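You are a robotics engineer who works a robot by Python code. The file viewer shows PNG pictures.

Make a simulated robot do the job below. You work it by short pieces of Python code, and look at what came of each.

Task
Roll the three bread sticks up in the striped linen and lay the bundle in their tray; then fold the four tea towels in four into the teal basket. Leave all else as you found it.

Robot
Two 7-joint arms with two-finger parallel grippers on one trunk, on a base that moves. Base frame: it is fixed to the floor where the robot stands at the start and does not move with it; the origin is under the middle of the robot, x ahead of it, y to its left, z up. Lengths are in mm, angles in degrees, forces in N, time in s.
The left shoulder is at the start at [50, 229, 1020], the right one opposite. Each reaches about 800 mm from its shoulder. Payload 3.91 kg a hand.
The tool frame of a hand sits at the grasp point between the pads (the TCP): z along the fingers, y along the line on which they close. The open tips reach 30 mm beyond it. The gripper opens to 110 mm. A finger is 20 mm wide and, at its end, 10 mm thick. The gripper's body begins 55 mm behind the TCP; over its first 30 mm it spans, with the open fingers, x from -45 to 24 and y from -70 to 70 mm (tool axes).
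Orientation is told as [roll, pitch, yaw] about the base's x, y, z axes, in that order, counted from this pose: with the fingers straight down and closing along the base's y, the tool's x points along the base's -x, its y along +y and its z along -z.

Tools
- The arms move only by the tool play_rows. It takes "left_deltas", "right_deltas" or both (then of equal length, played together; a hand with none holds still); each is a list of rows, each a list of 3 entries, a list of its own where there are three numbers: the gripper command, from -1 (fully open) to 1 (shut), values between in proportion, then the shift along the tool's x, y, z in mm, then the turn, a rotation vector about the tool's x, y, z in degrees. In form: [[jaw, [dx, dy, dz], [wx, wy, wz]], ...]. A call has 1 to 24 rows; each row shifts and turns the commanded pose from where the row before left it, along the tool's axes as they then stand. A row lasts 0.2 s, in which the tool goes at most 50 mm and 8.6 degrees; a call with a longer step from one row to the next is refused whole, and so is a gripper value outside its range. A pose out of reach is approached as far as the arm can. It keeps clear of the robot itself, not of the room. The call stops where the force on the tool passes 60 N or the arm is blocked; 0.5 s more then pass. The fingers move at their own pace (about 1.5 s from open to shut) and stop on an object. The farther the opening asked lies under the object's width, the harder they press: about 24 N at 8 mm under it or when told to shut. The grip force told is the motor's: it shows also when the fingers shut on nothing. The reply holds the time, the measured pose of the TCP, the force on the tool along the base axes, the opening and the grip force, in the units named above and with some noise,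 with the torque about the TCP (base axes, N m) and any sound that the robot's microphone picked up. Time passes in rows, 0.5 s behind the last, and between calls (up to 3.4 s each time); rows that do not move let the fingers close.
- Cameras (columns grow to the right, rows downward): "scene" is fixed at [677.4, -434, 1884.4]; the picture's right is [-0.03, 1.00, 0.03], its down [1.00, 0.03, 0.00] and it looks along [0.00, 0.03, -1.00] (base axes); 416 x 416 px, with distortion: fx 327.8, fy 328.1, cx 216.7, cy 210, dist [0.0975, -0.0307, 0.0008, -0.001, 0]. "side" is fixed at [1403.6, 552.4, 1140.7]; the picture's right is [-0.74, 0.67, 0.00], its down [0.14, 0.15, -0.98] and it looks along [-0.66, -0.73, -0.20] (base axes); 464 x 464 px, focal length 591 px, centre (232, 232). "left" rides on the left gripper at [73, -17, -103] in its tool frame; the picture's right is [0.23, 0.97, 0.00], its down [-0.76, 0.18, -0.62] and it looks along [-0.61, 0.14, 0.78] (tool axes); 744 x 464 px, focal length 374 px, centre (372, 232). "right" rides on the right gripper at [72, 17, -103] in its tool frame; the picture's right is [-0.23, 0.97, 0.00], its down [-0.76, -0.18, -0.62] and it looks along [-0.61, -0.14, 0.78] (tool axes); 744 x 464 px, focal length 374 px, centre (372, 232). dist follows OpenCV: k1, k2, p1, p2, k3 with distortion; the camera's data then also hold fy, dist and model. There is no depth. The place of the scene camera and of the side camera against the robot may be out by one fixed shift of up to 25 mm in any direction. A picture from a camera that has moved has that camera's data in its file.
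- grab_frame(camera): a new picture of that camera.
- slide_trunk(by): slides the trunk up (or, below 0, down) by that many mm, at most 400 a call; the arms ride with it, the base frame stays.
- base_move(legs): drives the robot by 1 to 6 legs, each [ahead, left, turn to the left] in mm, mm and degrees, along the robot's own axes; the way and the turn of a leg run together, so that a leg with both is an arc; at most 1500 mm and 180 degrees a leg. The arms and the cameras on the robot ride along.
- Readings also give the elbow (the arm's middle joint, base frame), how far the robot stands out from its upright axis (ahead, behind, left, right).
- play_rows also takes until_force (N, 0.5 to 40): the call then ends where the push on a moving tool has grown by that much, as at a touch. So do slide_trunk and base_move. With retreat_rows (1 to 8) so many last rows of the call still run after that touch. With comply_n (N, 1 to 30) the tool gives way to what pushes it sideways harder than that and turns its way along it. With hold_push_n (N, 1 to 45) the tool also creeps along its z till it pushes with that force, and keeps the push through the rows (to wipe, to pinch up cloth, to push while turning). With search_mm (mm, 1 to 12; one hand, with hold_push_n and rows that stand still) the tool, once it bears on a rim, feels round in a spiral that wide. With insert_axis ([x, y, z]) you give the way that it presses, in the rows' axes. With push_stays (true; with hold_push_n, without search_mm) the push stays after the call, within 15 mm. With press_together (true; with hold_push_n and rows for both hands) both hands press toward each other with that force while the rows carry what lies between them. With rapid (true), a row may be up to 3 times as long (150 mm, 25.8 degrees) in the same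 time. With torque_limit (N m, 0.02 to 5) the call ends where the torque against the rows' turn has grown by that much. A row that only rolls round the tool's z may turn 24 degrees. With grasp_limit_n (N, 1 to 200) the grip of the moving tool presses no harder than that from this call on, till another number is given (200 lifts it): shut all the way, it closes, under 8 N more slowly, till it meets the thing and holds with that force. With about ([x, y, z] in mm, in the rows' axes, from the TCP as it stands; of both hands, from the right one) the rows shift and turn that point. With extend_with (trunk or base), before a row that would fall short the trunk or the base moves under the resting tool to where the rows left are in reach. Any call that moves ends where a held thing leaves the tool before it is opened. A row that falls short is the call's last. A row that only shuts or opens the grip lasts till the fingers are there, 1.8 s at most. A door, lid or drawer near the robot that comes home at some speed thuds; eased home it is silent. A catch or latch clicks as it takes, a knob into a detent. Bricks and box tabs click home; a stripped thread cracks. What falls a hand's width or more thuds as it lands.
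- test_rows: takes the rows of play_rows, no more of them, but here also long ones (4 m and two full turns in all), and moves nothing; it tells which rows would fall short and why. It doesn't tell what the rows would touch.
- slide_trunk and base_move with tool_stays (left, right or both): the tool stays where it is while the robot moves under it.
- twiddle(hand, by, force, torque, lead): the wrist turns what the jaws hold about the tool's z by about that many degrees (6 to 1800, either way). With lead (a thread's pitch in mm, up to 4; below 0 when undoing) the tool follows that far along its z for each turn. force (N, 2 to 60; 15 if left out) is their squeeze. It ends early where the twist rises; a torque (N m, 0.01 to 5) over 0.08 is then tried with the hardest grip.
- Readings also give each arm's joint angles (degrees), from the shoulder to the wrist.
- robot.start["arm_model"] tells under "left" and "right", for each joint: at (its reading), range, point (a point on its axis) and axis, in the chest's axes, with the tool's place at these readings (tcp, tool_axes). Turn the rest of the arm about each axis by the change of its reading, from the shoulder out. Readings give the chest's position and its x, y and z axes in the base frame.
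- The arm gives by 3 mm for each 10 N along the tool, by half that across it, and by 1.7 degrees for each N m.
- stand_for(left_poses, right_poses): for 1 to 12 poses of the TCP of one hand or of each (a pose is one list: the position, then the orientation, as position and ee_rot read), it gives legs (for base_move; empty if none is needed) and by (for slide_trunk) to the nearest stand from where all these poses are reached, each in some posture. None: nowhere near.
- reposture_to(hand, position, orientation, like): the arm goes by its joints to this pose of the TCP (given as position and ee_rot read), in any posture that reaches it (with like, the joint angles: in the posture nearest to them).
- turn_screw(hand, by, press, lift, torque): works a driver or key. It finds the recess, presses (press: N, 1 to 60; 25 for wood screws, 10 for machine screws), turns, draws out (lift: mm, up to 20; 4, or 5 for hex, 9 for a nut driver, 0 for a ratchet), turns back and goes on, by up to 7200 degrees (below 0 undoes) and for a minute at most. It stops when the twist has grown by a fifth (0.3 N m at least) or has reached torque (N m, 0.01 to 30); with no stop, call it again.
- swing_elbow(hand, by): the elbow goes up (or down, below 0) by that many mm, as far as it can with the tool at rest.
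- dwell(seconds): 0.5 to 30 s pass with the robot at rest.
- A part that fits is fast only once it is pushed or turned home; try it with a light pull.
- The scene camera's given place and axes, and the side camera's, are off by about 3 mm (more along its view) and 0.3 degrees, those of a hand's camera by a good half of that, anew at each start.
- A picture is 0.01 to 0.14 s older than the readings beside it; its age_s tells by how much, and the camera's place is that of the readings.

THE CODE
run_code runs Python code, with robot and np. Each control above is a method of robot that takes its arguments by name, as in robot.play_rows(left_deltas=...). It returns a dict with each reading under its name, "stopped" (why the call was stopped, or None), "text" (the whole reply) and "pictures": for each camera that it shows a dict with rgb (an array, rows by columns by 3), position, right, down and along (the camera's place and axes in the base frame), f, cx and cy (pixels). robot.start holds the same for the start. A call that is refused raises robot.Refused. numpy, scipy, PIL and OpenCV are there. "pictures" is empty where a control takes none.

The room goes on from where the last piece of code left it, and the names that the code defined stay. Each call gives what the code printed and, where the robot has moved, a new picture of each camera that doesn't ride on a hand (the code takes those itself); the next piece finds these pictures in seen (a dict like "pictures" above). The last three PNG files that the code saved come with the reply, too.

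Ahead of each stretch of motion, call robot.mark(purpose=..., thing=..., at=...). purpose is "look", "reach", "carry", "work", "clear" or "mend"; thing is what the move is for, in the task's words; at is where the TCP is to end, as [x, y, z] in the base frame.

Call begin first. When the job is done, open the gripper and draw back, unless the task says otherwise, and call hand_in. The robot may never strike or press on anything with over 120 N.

Request:
begin()

```text
The code runs in /workdir/runs/start0.
clock: 0.0
left_position: [503.7, 31.6, 1032.3]
left_ee_rot: [-0.4, 0.1, 0.4]
left_ft_force: [0.0, 0.0, 0.0]
left_ft_torque: [0.0, 0.0, 0.0]
left_width: 110.0
left_gripper_force: 0.0
left_joint angles: [119.8, 10.2, -100.1, 65.6, -61.2, 97.9, -124.7]
left_elbow: [320.1, 264.8, 1170.0]
right_position: [302.5, -618.5, 953.1]
right_ee_rot: [0.0, -0.2, 0.1]
right_ft_force: [0.0, 0.0, 0.0]
right_ft_torque: [0.0, 0.0, 0.0]
right_width: 110.0
right_gripper_force: 0.0
right_joint angles: [108.7, 13.4, 83.4, 84.0, 72.3, 93.9, 80.8]
right_elbow: [330.1, -320.0, 1116.9]
trunk travel left (down, up): [-240.0, 263.0]
robot x, y, heading: [-3.3, 2.0, -0.0]
stands out: [550.0, 300.0, 330.0, 690.0]
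chest position: [-0.0, -0.0, 1019.7]
chest axes: [[1.0, 0.0, 0.0], [0.0, 1.0, 0.0], [0.0, 0.0, 1.0]]
at 0 s; pictures: scene, side
```

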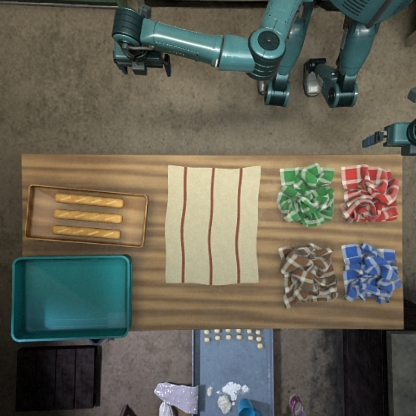

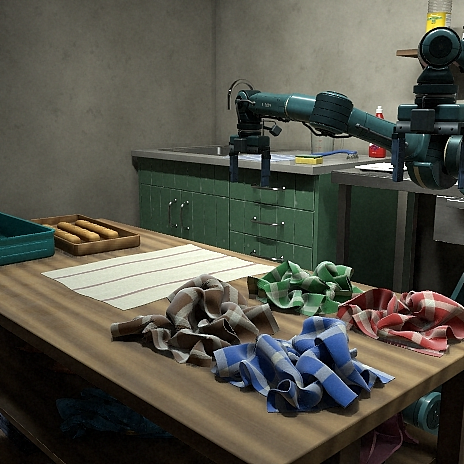

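```python
import numpy as np, cv2, json
from PIL import Image
print(robot.start.keys())
for k,v in robot.start.items():
    if k not in('pictures','text'): print(k, v)
for k,p in robot.start['pictures'].items():
    print(k,{a:b for a,b in p.items() if a!='rgb'})
def save(rgb,name,s=1,crop=None):
    im=Image.fromarray(rgb)
    if crop: im=im.crop(crop)
    im=im.resize((int(im.width*s),int(im.height*s)),Image.LANCZOS)
    im.save(name)
P=robot.start['pictures']
save(P['scene']['rgb'],'scene.png',3,(0,130,416,350))
save(P['side']['rgb'],'side.png',2.5)
print([m for m in dir(robot) if not m.startswith('_')])
```

```text
dict_keys(['stopped', 'text', 'clock', 'left_position', 'left_ee_rot', 'left_ft_force', 'left_ft_torque', 'left_width', 'left_gripper_force', 'left_joint angles', 'left_elbow', 'right_position', 'right_ee_rot', 'right_ft_force', 'right_ft_torque', 'right_width', 'right_gripper_force', 'right_joint angles', 'right_elbow', 'trunk travel left (down, up)', 'robot x, y, heading', 'stands out', 'chest position', 'chest axes', 'pictures', 'arm_model'])
stopped None
clock 0.0
left_position [503.7, 31.6, 1032.3]
left_ee_rot [-0.4, 0.1, 0.4]
left_ft_force [0.0, 0.0, 0.0]
left_ft_torque [0.0, 0.0, 0.0]
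left_width 110.0
left_gripper_force 0.0
left_joint angles [119.8, 10.2, -100.1, 65.6, -61.2, 97.9, -124.7]
left_elbow [320.1, 264.8, 1170.0]
right_position [302.5, -618.5, 953.1]
right_ee_rot [0.0, -0.2, 0.1]
right_ft_force [0.0, 0.0, 0.0]
right_ft_torque [0.0, 0.0, 0.0]
right_width 110.0
right_gripper_force 0.0
right_joint angles [108.7, 13.4, 83.4, 84.0, 72.3, 93.9, 80.8]
right_elbow [330.1, -320.0, 1116.9]
trunk travel left (down, up) [-240.0, 263.0]
robot x, y, heading [-3.3, 2.0, -0.0]
stands out [550.0, 300.0, 330.0, 690.0]
chest position [-0.0, -0.0, 1019.7]
chest axes [[1.0, 0.0, 0.0], [0.0, 1.0, 0.0], [0.0, 0.0, 1.0]]
arm_model {'left': {'at': [119.79, 10.2, -100.06, 65.64, -61.21, 97.91, -124.68], 'range': [[-66.0, 170.0], [-23.0, 147.0], [-147.0, 147.0], [2.0, 144.0], [-164.0, 164.0], [-115.0, 115.0], [-172.0, 172.0]], 'point': [[50.0, 164.6, 0.0], [50.0, 229.0, 0.0], [129.4, 245.5, 45.5], [319.5, 264.5, 150.3], [387.8, 198.0, 173.4], [503.9, 32.8, 202.5], [503.8, 32.4, 147.5]], 'axis': [[0.0, -1.0, 0.0], [-0.4969, 0.0, 0.8678], [-0.8541, -0.177, -0.489], [0.4624, 0.172, -0.8698], [-0.5692, 0.8098, -0.1425], [0.8185, 0.5744, -0.005], [0.0013, 0.0069, 1.0]], 'slides': [False, False, False, False, False, False, False], 'tcp': [503.6, 31.5, 12.5], 'tool_axes': [[-1.0, -0.0067, 0.0013], [-0.0067, 1.0, -0.0068], [-0.0013, -0.0069, -1.0]]}, 'right': {'at': [108.7, 13.44, 83.41, 84.0, 72.3, 93.86, 80.84], 'range': [[-66.0, 170.0], [-23.0, 147.0], [-147.0, 147.0], [2.0, 144.0], [-164.0, 164.0], [-115.0, 115.0], [-172.0, 172.0]], 'point': [[50.0, -164.6, 0.0], [50.0, -229.0, 0.0], [135.7, -250.6, 29.0], [330.5, -320.4, 97.4], [334.2, -417.5, 109.9], [302.0, -618.5, 123.6], [302.2, -618.5, 68.6]], 'axis': [[0.0, -1.0, 0.0], [0.3206, 0.0, -0.9472], [0.9213, -0.2324, 0.3119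], [0.2933, -0.1116, -0.9495], [-0.1578, -0.9852, 0.0671], [0.9875, -0.1579, 0.0033], [0.0033, -0.0003, -1.0]], 'slides': [False, False, False, False, False, False, False], 'tcp': [302.6, -618.6, -66.4], 'tool_axes': [[-1.0, -0.0013, -0.0033], [-0.0013, 1.0, -0.0003], [0.0033, -0.0003, -1.0]]}}
scene {'position': array([ 677.4, -434. , 1884.4]), 'right': array([-0.0296,  0.9991,  0.0288]), 'down': array([0.9996, 0.0295, 0.0035]), 'along': array([ 0.0027,  0.0289, -0.9996]), 'f': 327.8, 'cx': 216.7, 'cy': 210.0, 'fy': 328.1, 'dist': array([ 0.0975, -0.0307,  0.0008, -0.001 ,  0.    ]), 'model': 'radial', 'age_s': 0.038}
right {'position': array([ 230.3, -601.2, 1056.7]), 'right': array([ 0.225 ,  0.9744, -0.    ]), 'down': array([ 0.7592, -0.1754,  0.6267]), 'along': array([ 0.6106, -0.141 , -0.7792]), 'f': 374.4, 'cx': 372.0, 'cy': 232.0, 'age_s': 0.042}
left {'position': array([ 432.2,   15.7, 1136.6]), 'right': array([-0.2346,  0.9721, -0.0074]), 'down': array([0.7604, 0.1882, 0.6217]), 'along': array([ 0.6057,  0.1402, -0.7833]), 'f': 374.4, 'cx': 372.0, 'cy': 232.0, 'age_s': 0.044}
side {'position': array([1403.6,  552.4, 1140.7]), 'right': array([-0.7422,  0.6702,  0.    ]), 'down': array([ 0.137 ,  0.1518, -0.9789]), 'along': array([-0.656 , -0.7265, -0.2045]), 'f': 590.9, 'cx': 232.0, 'cy': 232.0, 'age_s': 0.041}
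['Refused', 'start']
at 0 s; pictures: scene.png, side.png
```

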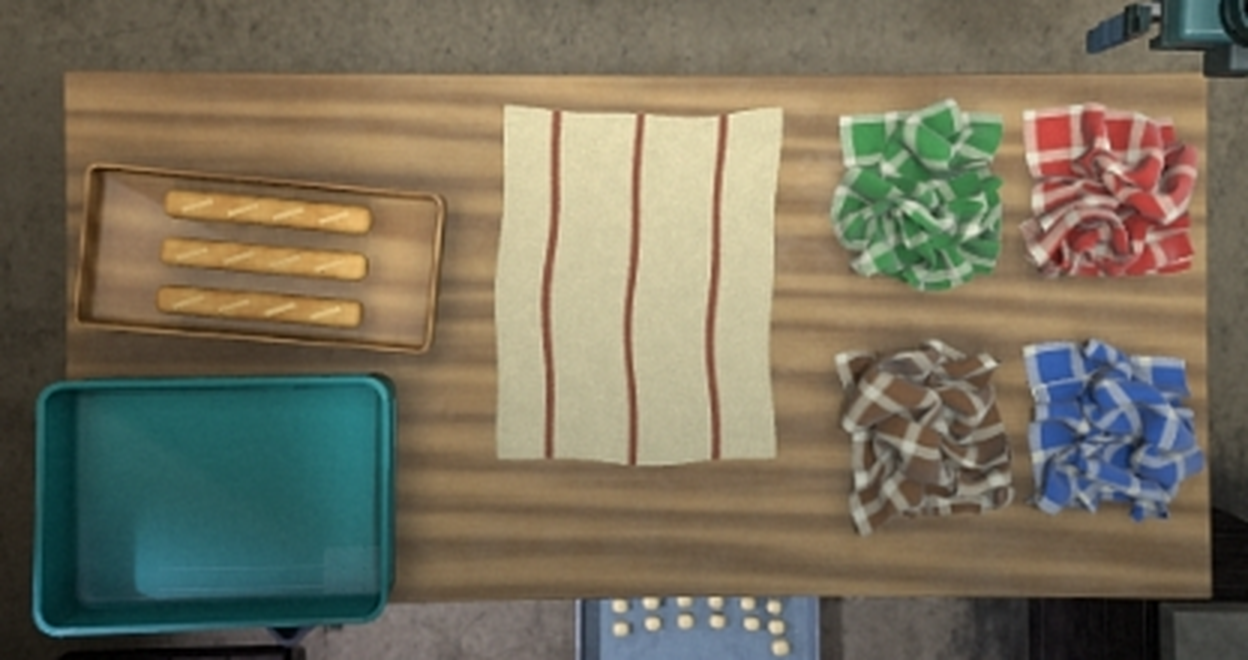

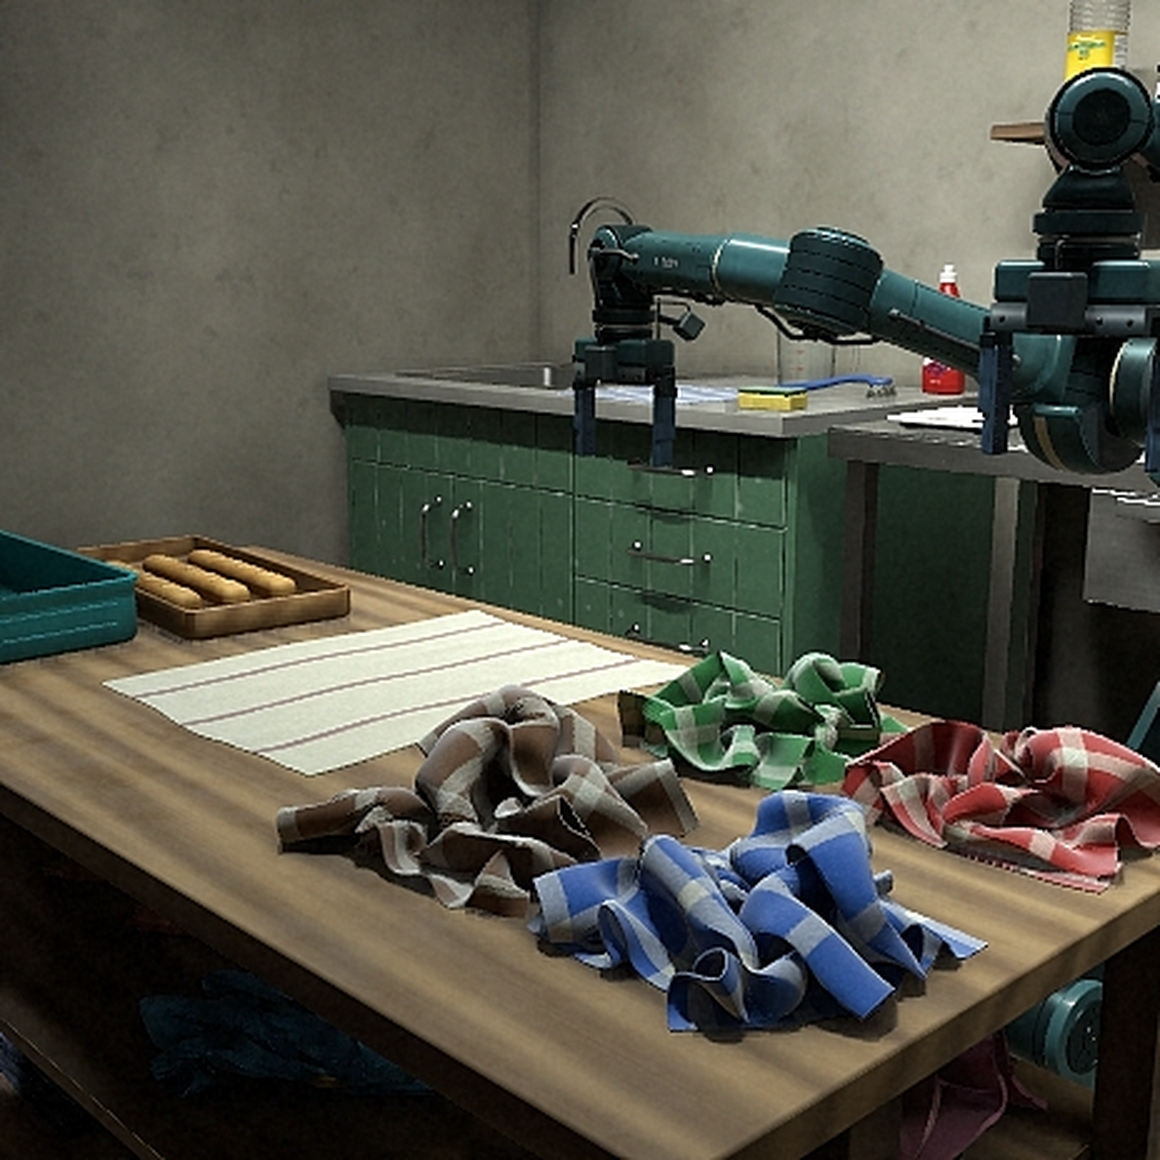

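```python
from scipy.spatial.transform import Rotation as Rot
def ray(p,u,v):
    f=p['f']; fy=p.get('fy',f)
    if 'dist' in p and p['dist'] is not None:
        K=np.array([[f,0,p['cx']],[0,fy,p['cy']],[0,0,1]])
        x,y=cv2.undistortPoints(np.array([[[u,v]]],float),K,np.array(p['dist']))[0,0]
    else: x=(u-p['cx'])/f; y=(v-p['cy'])/fy
    d=np.array(p['right'])*x+np.array(p['down'])*y+np.array(p['along'])
    return np.array(p['position'],float),d/np.linalg.norm(d)
def onz(p,u,v,z):
    o,d=ray(p,u,v); return o+d*(z-o[2])/d[2]
def tri(*obs):
    A=np.zeros((3,3));b=np.zeros(3);rs=[]
    for p,u,v in obs:
        o,d=ray(p,u,v);M=np.eye(3)-np.outer(d,d);A+=M;b+=M@o;rs.append((o,M))
    X=np.linalg.solve(A,b)
    return X.round(1),[round(float(np.linalg.norm(M@(X-o))),1) for o,M in rs]
def proj(p,X):
    X=np.atleast_2d(np.array(X,float))-p['position']
    c=np.stack([X@p['right'],X@p['down'],X@p['along']],1)
    x=c[:,0]/c[:,2];y=c[:,1]/c[:,2]
    if 'dist' in p and p['dist'] is not None:
        k1,k2,p1,p2,k3=p['dist'];r2=x*x+y*y;g=1+k1*r2+k2*r2**2+k3*r2**3
        x,y=x*g+2*p1*x*y+p2*(r2+2*x*x),y*g+p1*(r2+2*y*y)+2*p2*x*y
    return np.stack([x*p['f']+p['cx'],y*p.get('fy',p['f'])+p['cy']],1)
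S=P['scene'];D=P['side']
sc=lambda u,v:(S,u/3-0.33,v/3+130-0.33)
sd=lambda u,v:(D,u/2.5-0.3,v/2.5-0.3)
print('linen far -y',tri(sc(498,457),sd(103,684)))
print('linen far +y',tri(sc(777,457),sd(309,774)))
print('linen near -y',tri(sc(505,105),sd(476,611)))
print('table corner near -y',tri(sc(65,72),sd(235,545)))
print('tray rim near +y',tri(sc(445,197),sd(349,587)))
print('tray rim far +y',tri(sc(430,351),sd(190,612)))
print('tray rim near -y',tri(sc(90,166),sd(195,537)))
print('basket rim near +y',tri(sc(390,378),sd(135,572)))
print('bread near +y end',tri(sc(371,220),sd(292,585)))
save(P['left']['rgb'],'l.png',1.5);save(P['right']['rgb'],'r.png',1.5)
```

```text
linen far -y (array([ 917.8, -561.1,  814.6]), [0.6, 0.6])
linen far +y (array([ 911.4, -259.9,  814.9]), [1.1, 1.1])
linen near -y (array([ 536.9, -563.5,  816. ]), [2.1, 2.1])
table corner near -y (array([  531.8, -1019.5,   817.8]), [10.0, 10.0])
tray rim near +y (array([ 641.4, -621.2,  845.9]), [0.9, 0.9])
tray rim far +y (array([ 802.3, -631.8,  844.4]), [0.6, 0.6])
tray rim near -y (array([ 620.1, -972.5,  845.6]), [1.1, 1.1])
basket rim near +y (array([ 830.4, -666.3,  878.5]), [5.4, 5.4])
bread near +y end (array([ 664.1, -695.4,  839.7]), [3.3, 3.3])
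at 0 s; pictures: l.png, r.png
```

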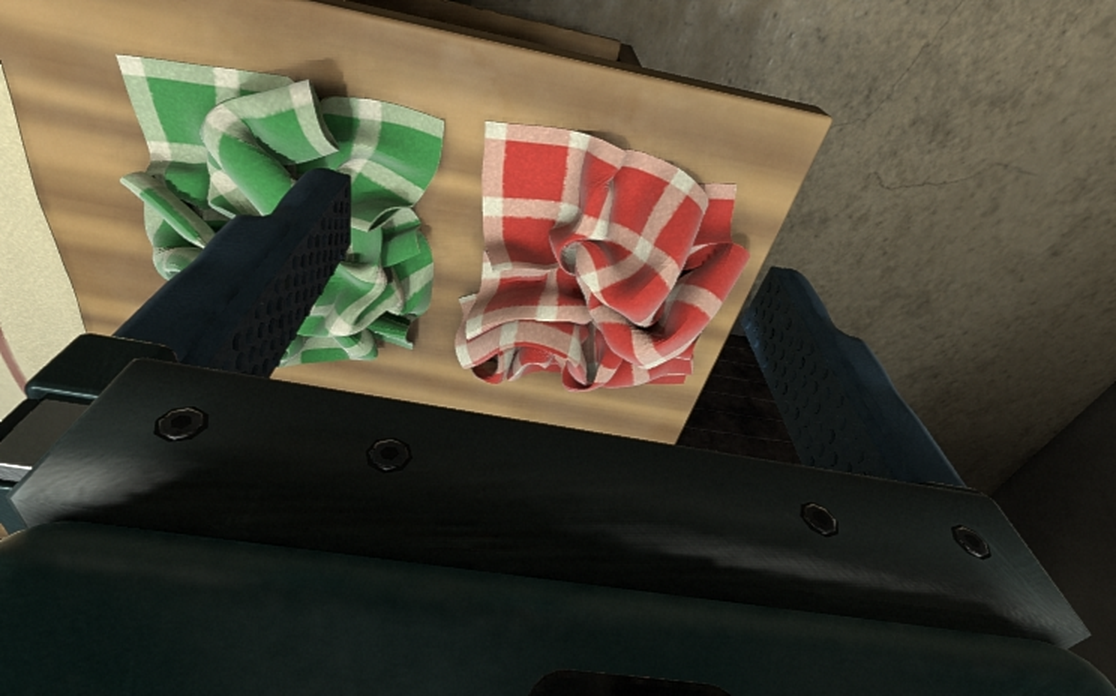

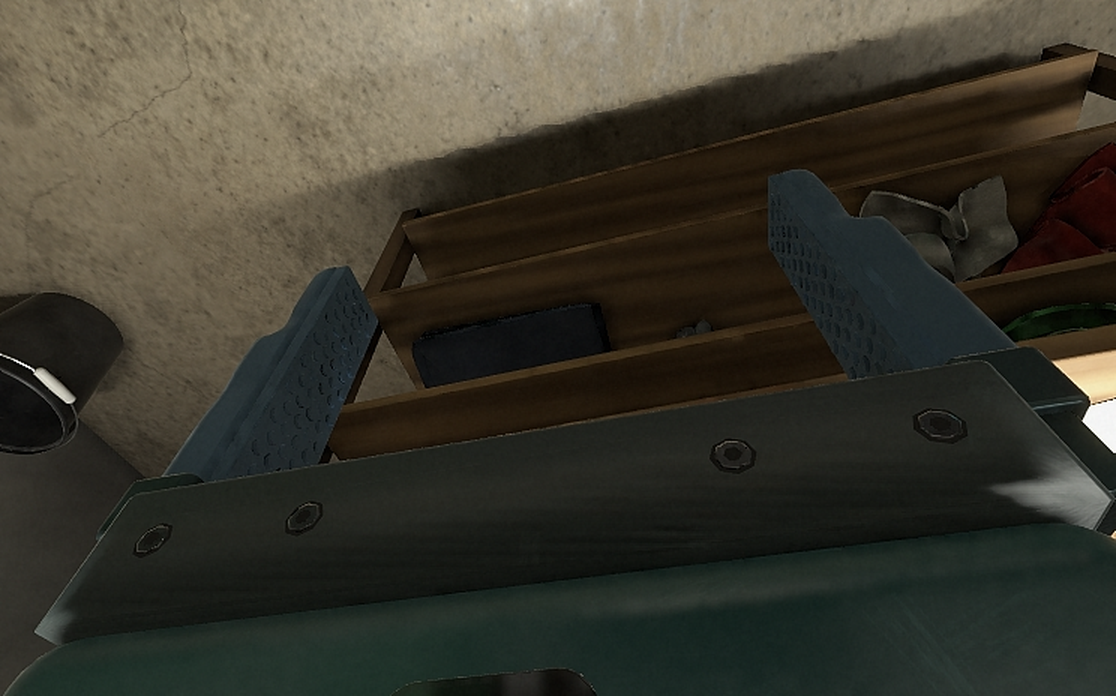

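```python
L=P['left']
lf=lambda u,v:(L,u/1.5-0.17,v/1.5-0.17)
for name,a,b in [('g1',sc(839,116),lf(117,55)),('g2',sc(1002,115),lf(445,119)),('r1',sc(1023,108),lf(486,121)),('r far',sc(1194,270),lf(686,383)),('tablefar',sc(1213,597),lf(676,444))]:
    print(name,tri(a,b), onz(*a,815).round(1), onz(*b,815).round(1))
print('tablecorner',onz(*lf(832,120),815), 'side', onz(*sd(1160,905),815))
for n,(u,v) in dict(t1=(65,72),t2=(600,73),t3=(1206,76),t4=(1213,597),t5=(400,600)).items(): print(n,onz(*sc(u,v),815).round(0))
def topview(p,z,x0=480,x1=1120,y0=-1080,y1=260,s=1.0,grid=True):
    xs=np.arange(x0,x1,1/s);ys=np.arange(y0,y1,1/s)
    X,Y=np.meshgrid(xs,ys,indexing='ij')
    pts=np.stack([X.ravel(),Y.ravel(),np.full(X.size,z)],1)
    uv=proj(p,pts).reshape(X.shape+(2,)).astype(np.float32)
    im=cv2.remap(p['rgb'],uv[...,0],uv[...,1],cv2.INTER_CUBIC)
    if grid:
        g=im.copy()
        for x in range(int(np.ceil(x0/50))*50,int(x1),50):
            cv2.line(g,(0,int((x-x0)*s)),(im.shape[1],int((x-x0)*s)),(255,255,255) if x%100==0 else (0,0,0),1)
        for y in range(int(np.ceil(y0/50))*50,int(y1),50):
            cv2.line(g,(int((y-y0)*s),0),(int((y-y0)*s),im.shape[0]),(255,255,255) if y%100==0 else (0,0,0),1)
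        im=cv2.addWeighted(im,0.75,g,0.25,0)
        for x in range(int(np.ceil(x0/100))*100,int(x1),100): cv2.putText(im,str(x),(2,int((x-x0)*s)+4),0,0.45,(255,255,0),1)
        for y in range(int(np.ceil(y0/100))*100,int(y1),100): cv2.putText(im,str(y),(int((y-y0)*s)-15,12),0,0.45,(255,255,0),1)
    return im
save(topview(S,815),'top.png')
```

```text
g1 (array([ 542.9, -199.3,  812.6]), [5.6, 5.6]) [ 538.3 -202.5  815. ] [ 546.9 -194.9  815. ]
g2 (array([534.9, -26.4, 820.4]), [2.5, 2.5]) [532.4 -26.1 815. ] [538.6 -25.5 815. ]
r1 (array([528.2,  -5.2, 825.4]), [3.7, 3.7]) [524.2  -3.9 815. ] [534.3  -3.3 815. ]
r far (array([693.7, 181.1, 812.9]), [3.3, 3.3]) [694.  183.6 815. ] [690.4 176.4 815. ]
tablefar (array([1177.4,  436.4,  408.2]), [15.0, 15.0]) [1042.2  209.2  815. ] [757.3 193.9 815. ]
tablecorner [488.5927265 181.9917219 815.       ] side [691.44467902 218.14004743 815.        ]
t1 [  523. -1015.   815.]
t2 [ 500. -464.  815.]
t3 [485. 189. 815.]
t4 [1042.  209.  815.]
t5 [1069. -658.  815.]
at 0 s; pictures: top.png
```

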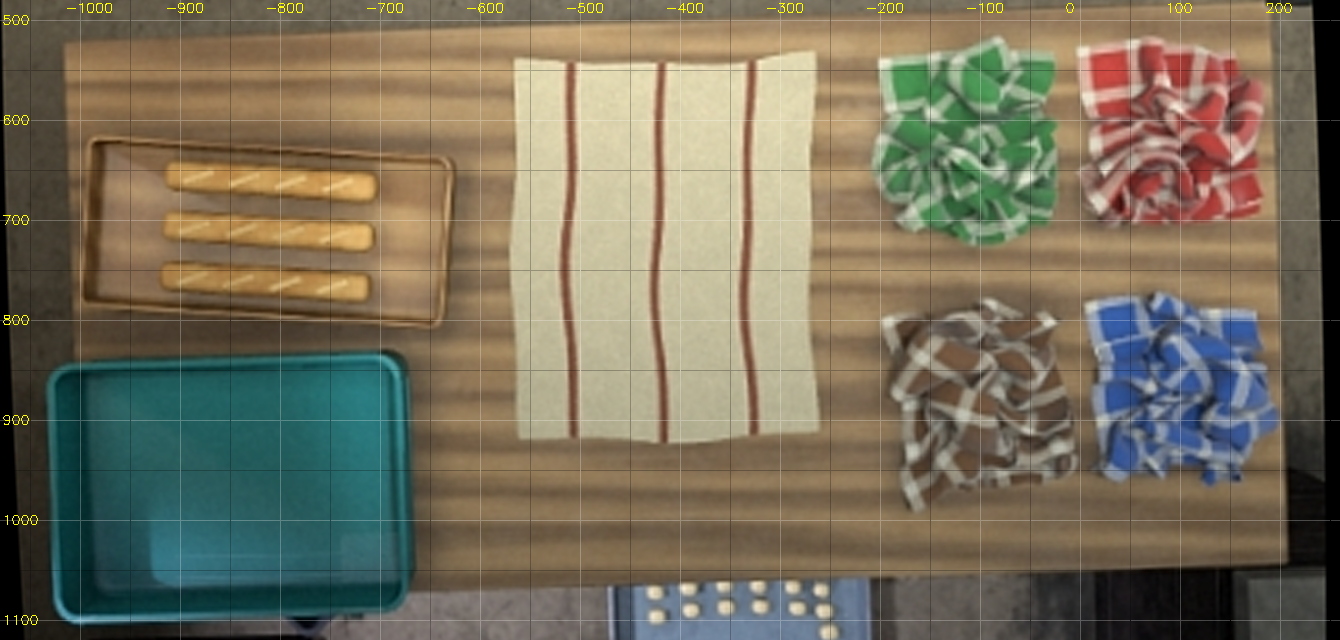

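```python
from scipy.optimize import least_squares
prs=[(sc(839,116),lf(117,55)),(sc(1002,115),lf(445,119)),(sc(1023,108),lf(486,121)),(sc(1194,270),lf(686,383)),(sc(1206,76),lf(832,120))]
def res(s): return np.concatenate([(onz(*a,816)+s-onz(*b,816+s[2]))[:2] for a,b in prs])
r=least_squares(res,[0,0,0]);print(r.x,r.fun.round(1))
save(S['rgb'],'a.png',4,(200,0,416,170))
save(S['rgb'],'b.png',7,(10,170,160,270))
save(D['rgb'],'c.png',7,(0,195,160,280))
print(tri((S,342,98),sd(1075,1020)))
```

```text
[  9.95301059  -0.13282823 -13.94436552] [-3.1  0.6 -0.4  0.5 -4.1 -0.4  3.1  0.1  4.5 -0.7]
(array([276.7,  29.9, 556.5]), [76.7, 76.7])
at 0 s; pictures: a.png, b.png, c.png
```

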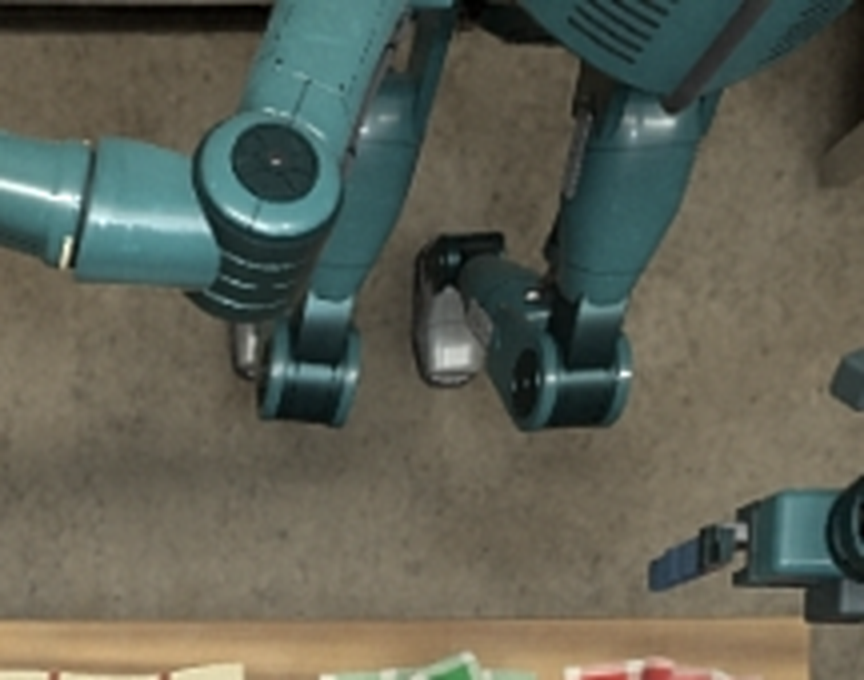

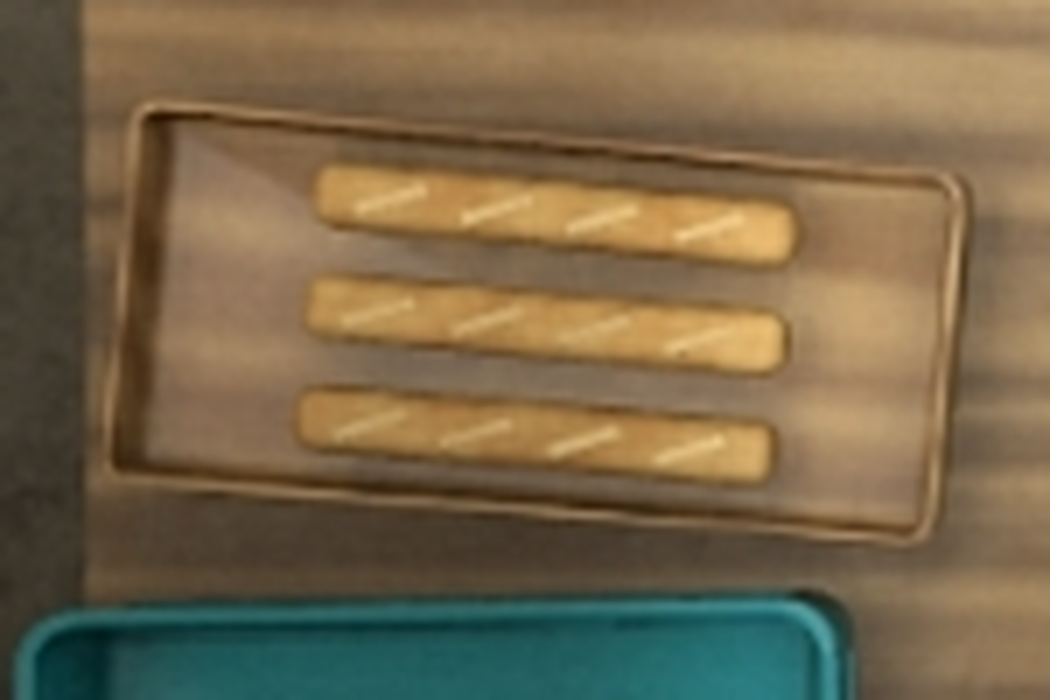

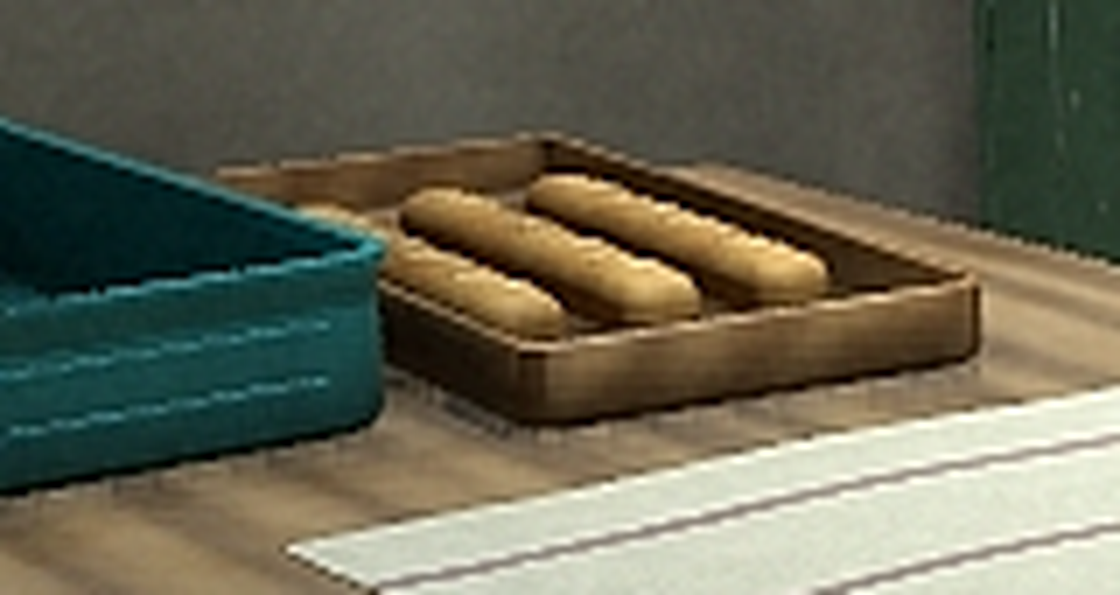

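```python
SHIFT=np.array([10.,0.,-14.])
def fix(p):
    q=dict(p);q['position']=np.array(p['position'],float)+SHIFT;return q
S0=fix(S);D0=fix(D)
print('knee',tri((S0,277,94),(D0,1075/2.5,1020/2.5)))
for z in (400,470): print(z,onz(S0,277,106,z),onz(S0,345,107,z))
print('foot',onz(S0,312,96,30))
R_=P['right']
for nm,(u,v) in dict(a=(700,200),b=(700,235),c=(700,140),d=(700,335),e=(700,385)).items():
    o,d=ray(R_,u/1.5,v/1.5); print(nm,(o+d*(540-o[0])/d[0]).round(0))
R0=np.diag([-1.,1.,-1.])
def Rm(rpy): return Rot.from_euler('xyz',rpy,degrees=True).as_matrix()@R0
def rpy(R): return Rot.from_matrix(R@R0.T).as_euler('xyz',degrees=True)
print(Rm(robot.start['left_ee_rot']).T.round(4))
AM=robot.start['arm_model']
def fk(h,q):
    m=AM[h];R=np.eye(3);t=np.zeros(3);pts=[]
    for i in range(7):
        p=np.array(m['point'][i]);a=np.array(m['axis'][i]);a=a/np.linalg.norm(a)
        pts.append(R@p+t)
        Ri=Rot.from_rotvec(a*np.radians(q[i]-m['at'][i])).as_matrix()
        t=t+R@(p-Ri@p);R=R@Ri
    return R@np.array(m['tcp'])+t,R@np.array(m['tool_axes']).T,np.array(pts)
def ik(h,pos,R,q0,chest):
    lo,hi=np.array(AM[h]['range']).T
    def f(q):
        p,Rq,_=fk(h,q)
        return np.r_[p+chest-pos,Rot.from_matrix(Rq@R.T).as_rotvec()*200,(q-q0)*0.01]
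    r=least_squares(f,np.clip(q0,lo+3.1,hi-3.1),bounds=(lo+3,hi-3))
    return r.x.round(0),round(float(np.linalg.norm(r.fun[:6])),1)
for h in ('left','right'):
    pts=np.array(AM[h]['point']);print(np.linalg.norm(pts[3]-pts[1]),np.linalg.norm(pts[5]-pts[3]))
ch=np.array([240,-480,1080.])
for pos,o in [([665,-810,820],[0,0,90]),([665,-810,820],[0,0,-90]),([770,-810,820],[0,0,90]),([770,-810,820],[0,0,-90]),([660,-413,820],[0,0,90]),([660,-413,820],[0,0,-90]),([560,-540,831],[0,0,0]),([910,-540,831],[0,0,0]),([910,-540,827],[0,-25,0]),([970,-850,850],[0,-40,0])]:
    print(pos,o,ik('right',np.array(pos),Rm(o),np.array(AM['right']['at']),ch))
```

```text
knee (array([ 156.7, -126.5,  395.4]), [13.9, 13.9])
400 [ 220.53709239 -136.36918148  400.        ] [217.38200155 165.12836477 400.        ]
470 [ 242.76261166 -150.53822208  470.        ] [239.75772237 136.60620377 470.        ]
foot [ 43.21222357 130.8090368   30.        ]
a [ 540. -501.  431.]
b [ 540. -517.  512.]
c [ 540. -465.  246.]
d [ 540. -549.  678.]
e [ 540. -561.  738.]
[[-1.     -0.007   0.0017]
 [-0.007   1.     -0.007 ]
 [-0.0017 -0.007  -1.    ]]
310.61324826864677 300.68769512569014
310.6782419159732 300.6032268622545
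[665, -810, 820] [0, 0, 90] (array([119., -20., 141., 107.,  68.,  47.,  24.]), 0.0)
[665, -810, 820] [0, 0, -90] (array([121., -17., 144., 119.,  96.,  40., 169.]), 52.5)
[770, -810, 820] [0, 0, 90] (array([104., -20., 127.,  79.,  68.,  62.,  41.]), 0.0)
[770, -810, 820] [0, 0, -90] (array([116., -15., 144., 104., 100.,  38., 169.]), 89.4)
[660, -413, 820] [0, 0, 90] (array([ 80., -20., 144.,   5.,  55.,  99., 107.]), 165.9)
[660, -413, 820] [0, 0, -90] (array([102., -20., 144.,  96., 101.,  87., 169.]), 302.2)
[560, -540, 831] [0, 0, 0] (array([122., -20., 144., 133.,  90.,  75.,  82.]), 201.1)
[910, -540, 831] [0, 0, 0] (array([ 95., -20., 140.,  28.,  53.,  69., 169.]), 56.6)
[910, -540, 827] [0, -25, 0] (array([ 94., -20., 144.,  29.,  52.,  51., 169.]), 53.8)
[970, -850, 850] [0, -40, 0] (array([ 89.,  -6., 111.,  43., 107.,  45., 128.]), 0.0)
at 0 s; pictures: none, as the robot has not moved
```

```python
rng=np.random.default_rng(0)
def iks(h,pos,o,chest,n=25):
    out=[]
    lo,hi=np.array(AM[h]['range']).T
    for k in range(n):
        q0=rng.uniform(lo*0.8,hi*0.8) if k else np.array([70,40,-70,80,-60,80,0.])
        q,e=ik(h,np.array(pos,float),Rm(o),q0,chest)
        if e<2: out.append(q)
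    return out
qn=np.array([70,40,-70,80,-60,80,0.])
ch=np.array([240,-480,1080.])
for h,lst in [('right',[([665,-810,820],[0,0,90]),([665,-810,820],[0,0,-90]),([770,-810,820],[0,0,90]),([770,-810,820],[0,0,-90]),([660,-413,820],[0,0,90]),([660,-413,820],[0,0,-90]),([560,-540,831],[0,0,0]),([560,-540,831],[0,0,90]),([560,-540,831],[0,0,-90]),([910,-540,831],[0,0,90]),([910,-540,831],[0,0,-90]),([970,-850,850],[0,-40,0])]),('left',[([560,-280,831],[0,0,0]),([560,-280,831],[0,0,90]),([560,-280,831],[0,0,-90]),([880,-280,831],[0,0,90]),([880,-280,831],[0,0,-90])])]:
    for pos,o in lst:
        q,e=ik(h,np.array(pos),Rm(o),qn,ch)
        print(h,pos,o,q,e,(fk(h,q)[2][3]+ch).round(0))
```

```text
right [665, -810, 820] [0, 0, 90] [  67.   67.  -74.  107. -100.   87.  130.] 0.0 [ 420. -987. 1031.]
right [665, -810, 820] [0, 0, -90] [ 72.  67. -81. 107. -99.  85. -50.] 0.0 [ 424. -987. 1040.]
right [770, -810, 820] [0, 0, 90] [ 75.  50. -80.  79. -99.  87. 118.] 0.0 [ 498. -934. 1028.]
right [770, -810, 820] [0, 0, -90] [ 79.  51. -86.  79. -96.  84. -61.] 0.0 [ 497. -937. 1041.]
right [660, -413, 820] [0, 0, 90] [ 105.   -4. -121.   84.  -70.   61.  169.] 0.0 [ 590. -670. 1150.]
right [660, -413, 820] [0, 0, -90] [ 83.   3. -95.  84. -96.  84.  -8.] 0.0 [ 598. -705. 1040.]
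right [560, -540, 831] [0, 0, 0] [  82.   29.  -95.  124. -100.   87.  -84.] 0.0 [ 568. -842. 1039.]
right [560, -540, 831] [0, 0, 90] [  49.   25.  -62.  123. -118.  112.  169.] 18.8 [ 514. -824.  898.]
right [560, -540, 831] [0, 0, -90] [  78.   29.  -90.  124. -102.   91.    5.] 0.0 [ 565. -842. 1022.]
right [910, -540, 831] [0, 0, 90] [  85.  -12. -100.    8.  -82.   79.  109.] 24.8 [ 588. -625. 1050.]
right [910, -540, 831] [0, 0, -90] [ 85. -11. -96.   8. -87.  79. -71.] 24.8 [ 589. -630. 1052.]
right [970, -850, 850] [0, -40, 0] [  82.   35.  -92.   43.  -98.   41. -168.] 0.0 [ 553. -870. 1042.]
left [560, -280, 831] [0, 0, 0] [  75.   59.  -87.  133. -102.   88. -105.] 0.0 [ 461.    4. 1035.]
left [560, -280, 831] [0, 0, 90] [  71.   59.  -83.  133. -103.   90.  -16.] 0.0 [ 458.    4. 1025.]
left [560, -280, 831] [0, 0, -90] [  60.   57.  -71.  133. -106.   96.  163.] 0.0 [453.  -1. 993.]
left [880, -280, 831] [0, 0, 90] [ 85.  14. -93.  35. -89.  84. -69.] 0.0 [ 594. -195. 1052.]
left [880, -280, 831] [0, 0, -90] [ 85.  14. -93.  35. -89.  84. 111.] 0.0 [ 594. -195. 1052.]
at 0 s; pictures: none, as the robot has not moved
```

```python
from scipy.interpolate import PchipInterpolator
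ST=dict(robot.start)
TZ=801.
def upd(r,show=True):
    for k,v in r.items():
        if k not in('pictures',): ST[k]=v
    if show:
        print('t',r.get('clock'),'stopped',r.get('stopped'))
        for h in('left','right'):
            if h+'_position' in r: print(' ',h,r[h+'_position'],r[h+'_ee_rot'],'F',r[h+'_ft_force'],'w',r[h+'_width'],'g',r[h+'_gripper_force'],'q',np.round(r[h+'_joint angles']).astype(int).tolist())
        for ln in r['text'].split('\n'):
            if not ln.startswith(('left_','right_','clock','trunk travel','chest','robot x','stands out')): print('  |',ln)
    return r
def pos(h): return np.array(ST[h+'_position'],float)
def ori(h): return Rm(ST[h+'_ee_rot'])
JAW={'left':110.,'right':110.}
jawv=lambda w: float(np.clip(1-w/55.,-1,1))
def asR(o): return Rm(o) if np.ndim(o)==1 else np.array(o)
def plan(v=40,w=7.5,n=None,ease=True,hold=0,**hands):
    """hands: list of (pos, rpy or R or None, width or None); same count for both"""
    K=len(next(iter(hands.values())));data={};seg=np.zeros(K)
    for h,wps in hands.items():
        ps=[pos(h)];Rs=[ori(h)];ws=[JAW[h]]
        for p,o,wd in wps:
            ps.append(ps[-1] if p is None else np.array(p,float));Rs.append(Rs[-1] if o is None else asR(o));ws.append(ws[-1] if wd is None else wd)
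        rv=[Rot.from_matrix(R@Rs[0].T).as_rotvec() for R in Rs]
        for i in range(K):
            seg[i]=max(seg[i],np.linalg.norm(ps[i+1]-ps[i])/(v[i] if np.ndim(v) else v),np.degrees(Rot.from_matrix(Rs[i+1]@Rs[i].T).magnitude())/w,0.3)
        data[h]=(np.array(ps),np.array(rv),np.array(ws),Rs[0])
    s=np.r_[0,np.cumsum(seg)]
    N=n or max(2,int(np.ceil(s[-1]))+(2 if ease else 0))
    while True:
        sp=np.ones(N)
        if ease and N>=5: sp[0]=sp[-1]=0.35;sp[1]=sp[-2]=0.75
        t=np.r_[0,np.cumsum(sp)]/sp.sum()*s[-1];out={};ok=True
        for h,(ps,rv,ws,Rs0) in data.items():
            Pp=PchipInterpolator(s,ps)(t);Rr=[Rot.from_rotvec(x).as_matrix()@Rs0 for x in PchipInterpolator(s,rv)(t)];W=np.interp(t,s,ws)
            rows=[]
            for i in range(N):
                d=Rr[i].T@(Pp[i+1]-Pp[i]);a=np.degrees(Rot.from_matrix(Rr[i].T@Rr[i+1]).as_rotvec())
                if np.linalg.norm(d)>49.5 or np.linalg.norm(a)>8.5: ok=False
                rows.append([jawv(W[i+1]),d.round(3).tolist(),a.round(3).tolist()])
            rows+=[[rows[-1][0],[0,0,0],[0,0,0]]]*hold
            out[h+'_deltas']=rows
        if ok: return out
        N+=1
def play(rows,show=True,**kw):
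    N=len(next(iter(rows.values())));k=int(np.ceil(N/24));m=int(np.ceil(N/k))
    for i in range(0,N,m):
        r=robot.play_rows(**{a:b[i:i+m] for a,b in rows.items()},**kw);upd(r,show and (i+m>=N or r['stopped'] is not None))
        for a,b in rows.items(): JAW[a[:-7]]=(1-b[i:i+m][-1][0])*55
        if r['stopped']: break
    return r
def go(v=40,w=7.5,n=None,ease=True,hold=0,kw={},show=True,**hands): return play(plan(v=v,w=w,n=n,ease=ease,hold=hold,**hands),show=show,**kw)
def test(v=40,w=7.5,**hands):
    rows=plan(v=v,w=w,**hands);N=len(next(iter(rows.values())))
    if N>24: rows=plan(n=24,**hands) if len(next(iter(plan(n=24,**hands).values())))<=24 else {a:b[:24] for a,b in rows.items()}
    r=robot.test_rows(**rows);print(N,'rows:',r['text'][:700])
def cam(c):
    r=robot.grab_frame(camera=c);p=r['pictures'][c]
    return fix(p) if c in('scene','side') else p
b7=lambda u,v:(S0,u/7+10-0.43,v/7+170-0.43)
for e in [((318,195),(797,236)),((308,305),(789,343)),((297,417),(775,454))]:
    a,b=[onz(*b7(*x),TZ+18) for x in e];print(((a+b)/2).round(1),np.linalg.norm(a-b).round(0),np.degrees(np.arctan2(b[0]-a[0],b[1]-a[1])).round(1))
for x in [(143,105),(966,178),(926,540),(110,468)]: print('rim',onz(*b7(*x),831).round(0))
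robot.mark(purpose='reach',thing='bread sticks',at=[720,-808,960])
upd(robot.slide_trunk(by=80),False)
try:
    upd(robot.reposture_to(hand='right',position=[720-288,-808+432,960],orientation=[0,0,-94],like=[75,55,-82,100,-98,85,-50]))
except robot.Refused as e: print('refused',e)
print(ST['stands out'],ST['chest position'])
```

```text
[ 671.8 -801.9  819. ] 207.0 3.3
[ 720.3 -804.3  819. ] 208.0 3.1
[ 770.1 -808.2  819. ] 206.0 3.3
rim [ 630. -973.  831.]
rim [ 650. -622.  831.]
rim [ 812. -635.  831.]
rim [ 787. -981.  831.]
t 8.5 stopped None
  left [503.5, 31.3, 1112.6] [-0.4, 0.1, 0.4] F [0.1, 0.0, 0.3] w 110.0 g 0.1 q [120, 10, -100, 66, -61, 98, -125]
  right [431.8, -375.9, 960.0] [0.0, -0.1, -93.9] F [0.1, 0.1, 0.0] w 110.0 g 0.1 q [88, 71, -79, 103, -89, 100, -54]
[550.0, 300.0, 330.0, 580.0] [0.0, -0.1, 1100.4]
at 9 s; pictures: scene, side
```

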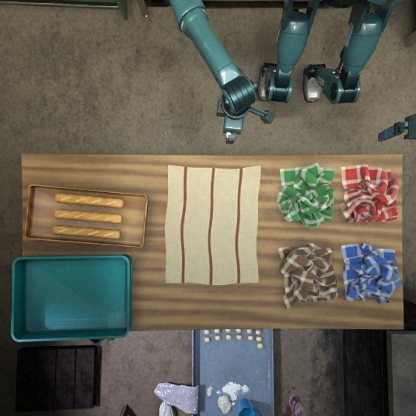

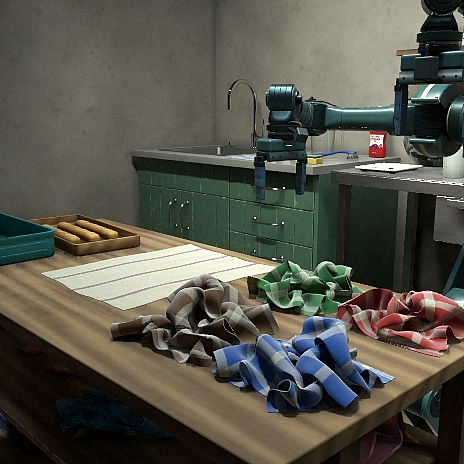

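```python
robot.mark(purpose='reach',thing='bread sticks',at=[712,-808,960])
upd(robot.base_move(legs=[[280,-432,0]]))
print(ST['robot x, y, heading'],ST['chest position'])
pr=cam('right');pl=cam('left');save(pr['rgb'],'r.png',1.5);save(pl['rgb'],'l.png',1.5)
```

```text
t 12.7 stopped None
  left [780.3, -401.9, 1112.5] [-0.4, 0.1, 0.0] F [0.2, 0.1, 0.3] w 110.0 g 0.0 q [120, 10, -100, 66, -61, 98, -125]
  right [705.4, -808.8, 959.6] [0.0, -0.1, -94.2] F [0.3, 0.0, -0.1] w 110.0 g 0.0 q [88, 71, -78, 103, -89, 100, -54]
[279.8, -429.4, -0.2] [276.3, -429.8, 1100.6]
at 13 s; pictures: scene, side, r.png, l.png
```

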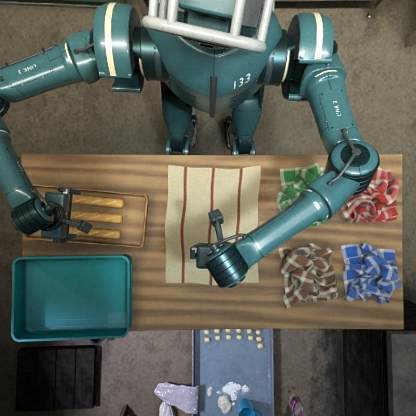

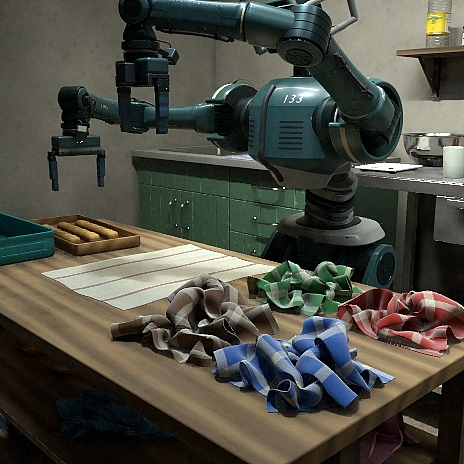

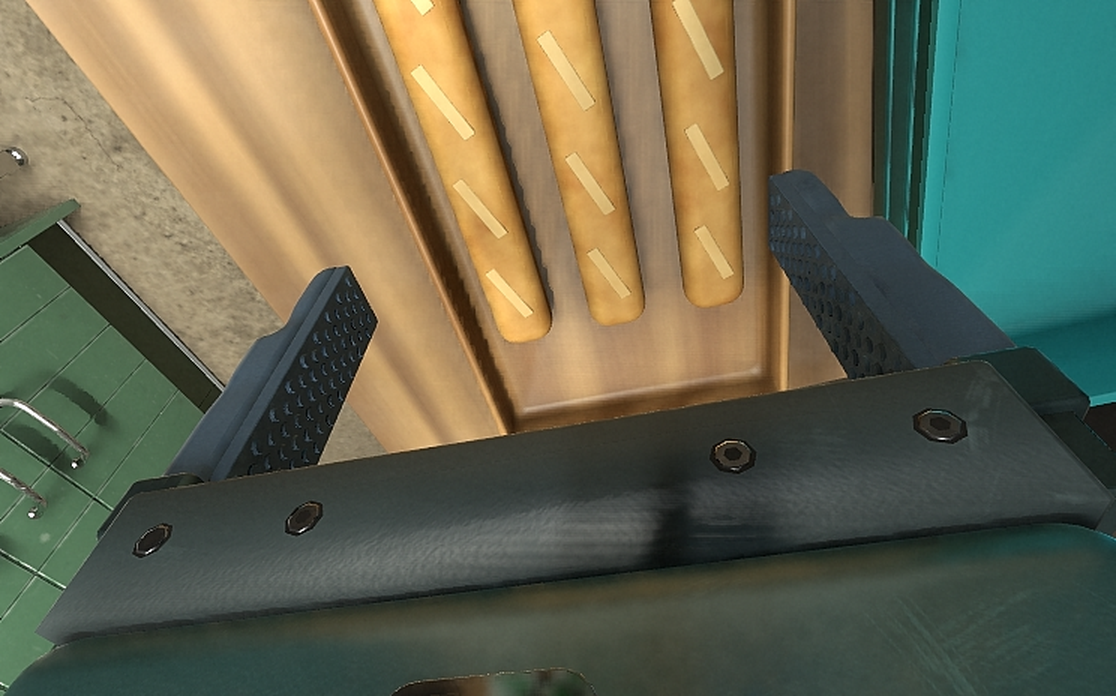

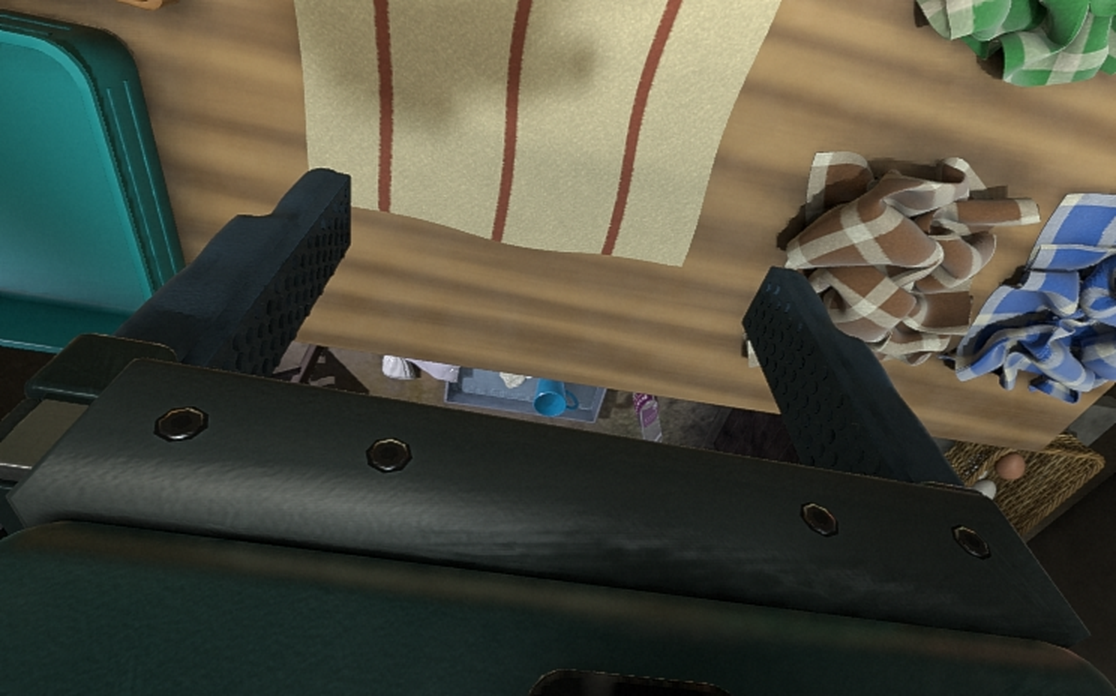

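```python
h15=lambda p,u,v:(p,u/1.5-0.17,v/1.5-0.17)
for z in (816,822):
    print('z',z)
    for nm,e in dict(near=[(385,20),(461,10),(492,315),(550,310)],mid=[(517,20),(596,10),(585,295),(643,290)],far=[(652,15),(735,10),(683,285),(744,280)]).items():
        q=[onz(*h15(pr,*x),z)[:2].round(1) for x in e];print(nm,q,((q[0]+q[1])/2),((q[2]+q[3])/2))
    print('ends',[onz(*h15(pr,*x),z)[:2].round(1) for x in [(527,342),(619,325),(714,307)]])
print('rim near',[onz(*h15(pr,*x),831)[:2].round(1) for x in [(313,0),(505,420)]],'far',[onz(*h15(pr,*x),831)[:2].round(1) for x in [(788,0),(783,380)]])
print('linen',[onz(*h15(pl,*x),802)[:2].round(1) for x in [(683,266),(607,255),(498,241),(384,212)]])
print('linen scene',[onz(S0,*sc(*x)[1:],802)[:2].round(1) for x in [(777,457),(717,459),(633,465),(549,458),(498,457),(505,105),(557,111),(641,114),(724,114),(782,108)]])
save(topview(pr,820,600,860,-1000,-700,3),'t.png')
```

```text
z 816
near [array([ 654.2, -751.9]), array([ 683.4, -757.6]), array([ 642.5, -893.4]), array([ 673.2, -899.6])] [ 668.8  -754.75] [ 657.85 -896.5 ]
mid [array([ 702.6, -767. ]), array([ 732.4, -772.9]), array([ 693.7, -896. ]), array([ 723.3, -902. ])] [ 717.5  -769.95] [ 708.5 -899. ]
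far [array([ 752.5, -780.8]), array([ 782.9, -788.6]), array([ 743.7, -905.2]), array([ 774.2, -911.5])] [ 767.7 -784.7] [ 758.95 -908.35]
ends [array([ 654.3, -916.4]), array([ 706.1, -920.3]), array([ 757.2, -923.8])]
z 822
near [array([ 656. , -751.6]), array([ 684.5, -757.1]), array([ 644.5, -889.6]), array([ 674.6, -895.6])] [ 670.25 -754.35] [ 659.55 -892.6 ]
mid [array([ 703.2, -766.3]), array([ 732.3, -772. ]), array([ 694.5, -892.1]), array([ 723.5, -898. ])] [ 717.75 -769.15] [ 709.   -895.05]
far [array([ 751.9, -779.8]), array([ 781.6, -787.4]), array([ 743.4, -901.1]), array([ 773. , -907.3])] [ 766.75 -783.6 ] [ 758.2 -904.2]
ends [array([ 656.1, -912.1]), array([ 706.7, -915.8]), array([ 756.5, -919.3])]
rim near [array([ 637.4, -737.9]), array([ 627.1, -956.8])] far [array([ 797.9, -788. ]), array([ 785.5, -973.2])]
linen [array([ 918.6, -262.8]), array([ 923.3, -328. ]), array([ 931.6, -418.5]), array([ 927.3, -510.5])]
linen scene [array([ 920.3, -259.5]), array([ 924.2, -324.6]), array([ 932.7, -415.5]), array([ 927.1, -506.2]), array([ 927. , -560.7]), array([ 548.6, -564.8]), array([ 553. , -508.9]), array([ 553.1, -418.1]), array([ 550.1, -327.9]), array([ 541.6, -265. ])]
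at 13 s; pictures: t.png
```

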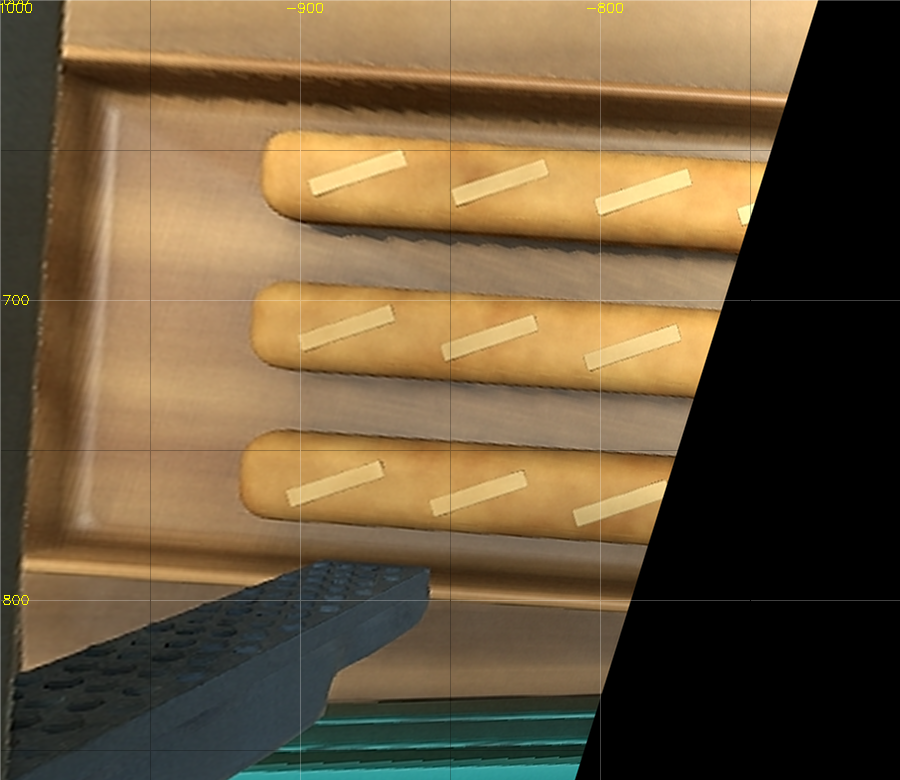

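```python
robot.mark(purpose='reach',thing='middle bread stick',at=[715,-812,840])
W=dict(right=[([714,-812,900],[0,0,-94],40),([715,-812,870],None,39),([715,-812,840],None,39)],
       left=[([600,-230,1010],[0,0,75],60),([575,-205,975],[0,0,88],45),([570,-200,960],[0,0,91],40)])
test(**W)
go(**W)
pr=cam('right');save(pr['rgb'],'r.png',1.5)
```

```text
15 rows: every row is in reach
t 16.3 stopped None
  left [569.1, -199.9, 960.0] [-0.2, -0.2, 91.2] F [0.0, -0.1, 0.2] w 38.9 g 0.1 q [133, 64, -124, 140, -75, 81, -19]
  right [714.6, -811.6, 840.5] [-0.1, 0.1, -94.0] F [0.3, -0.2, 0.3] w 39.3 g 0.1 q [75, 69, -84, 99, -96, 83, -56]
  | left joints allow a turn about the tool's z of: [150.0, -190.0]
  | right joints allow a turn about the tool's z of: [220.0, -110.0]
at 16 s; pictures: scene, side, r.png
```

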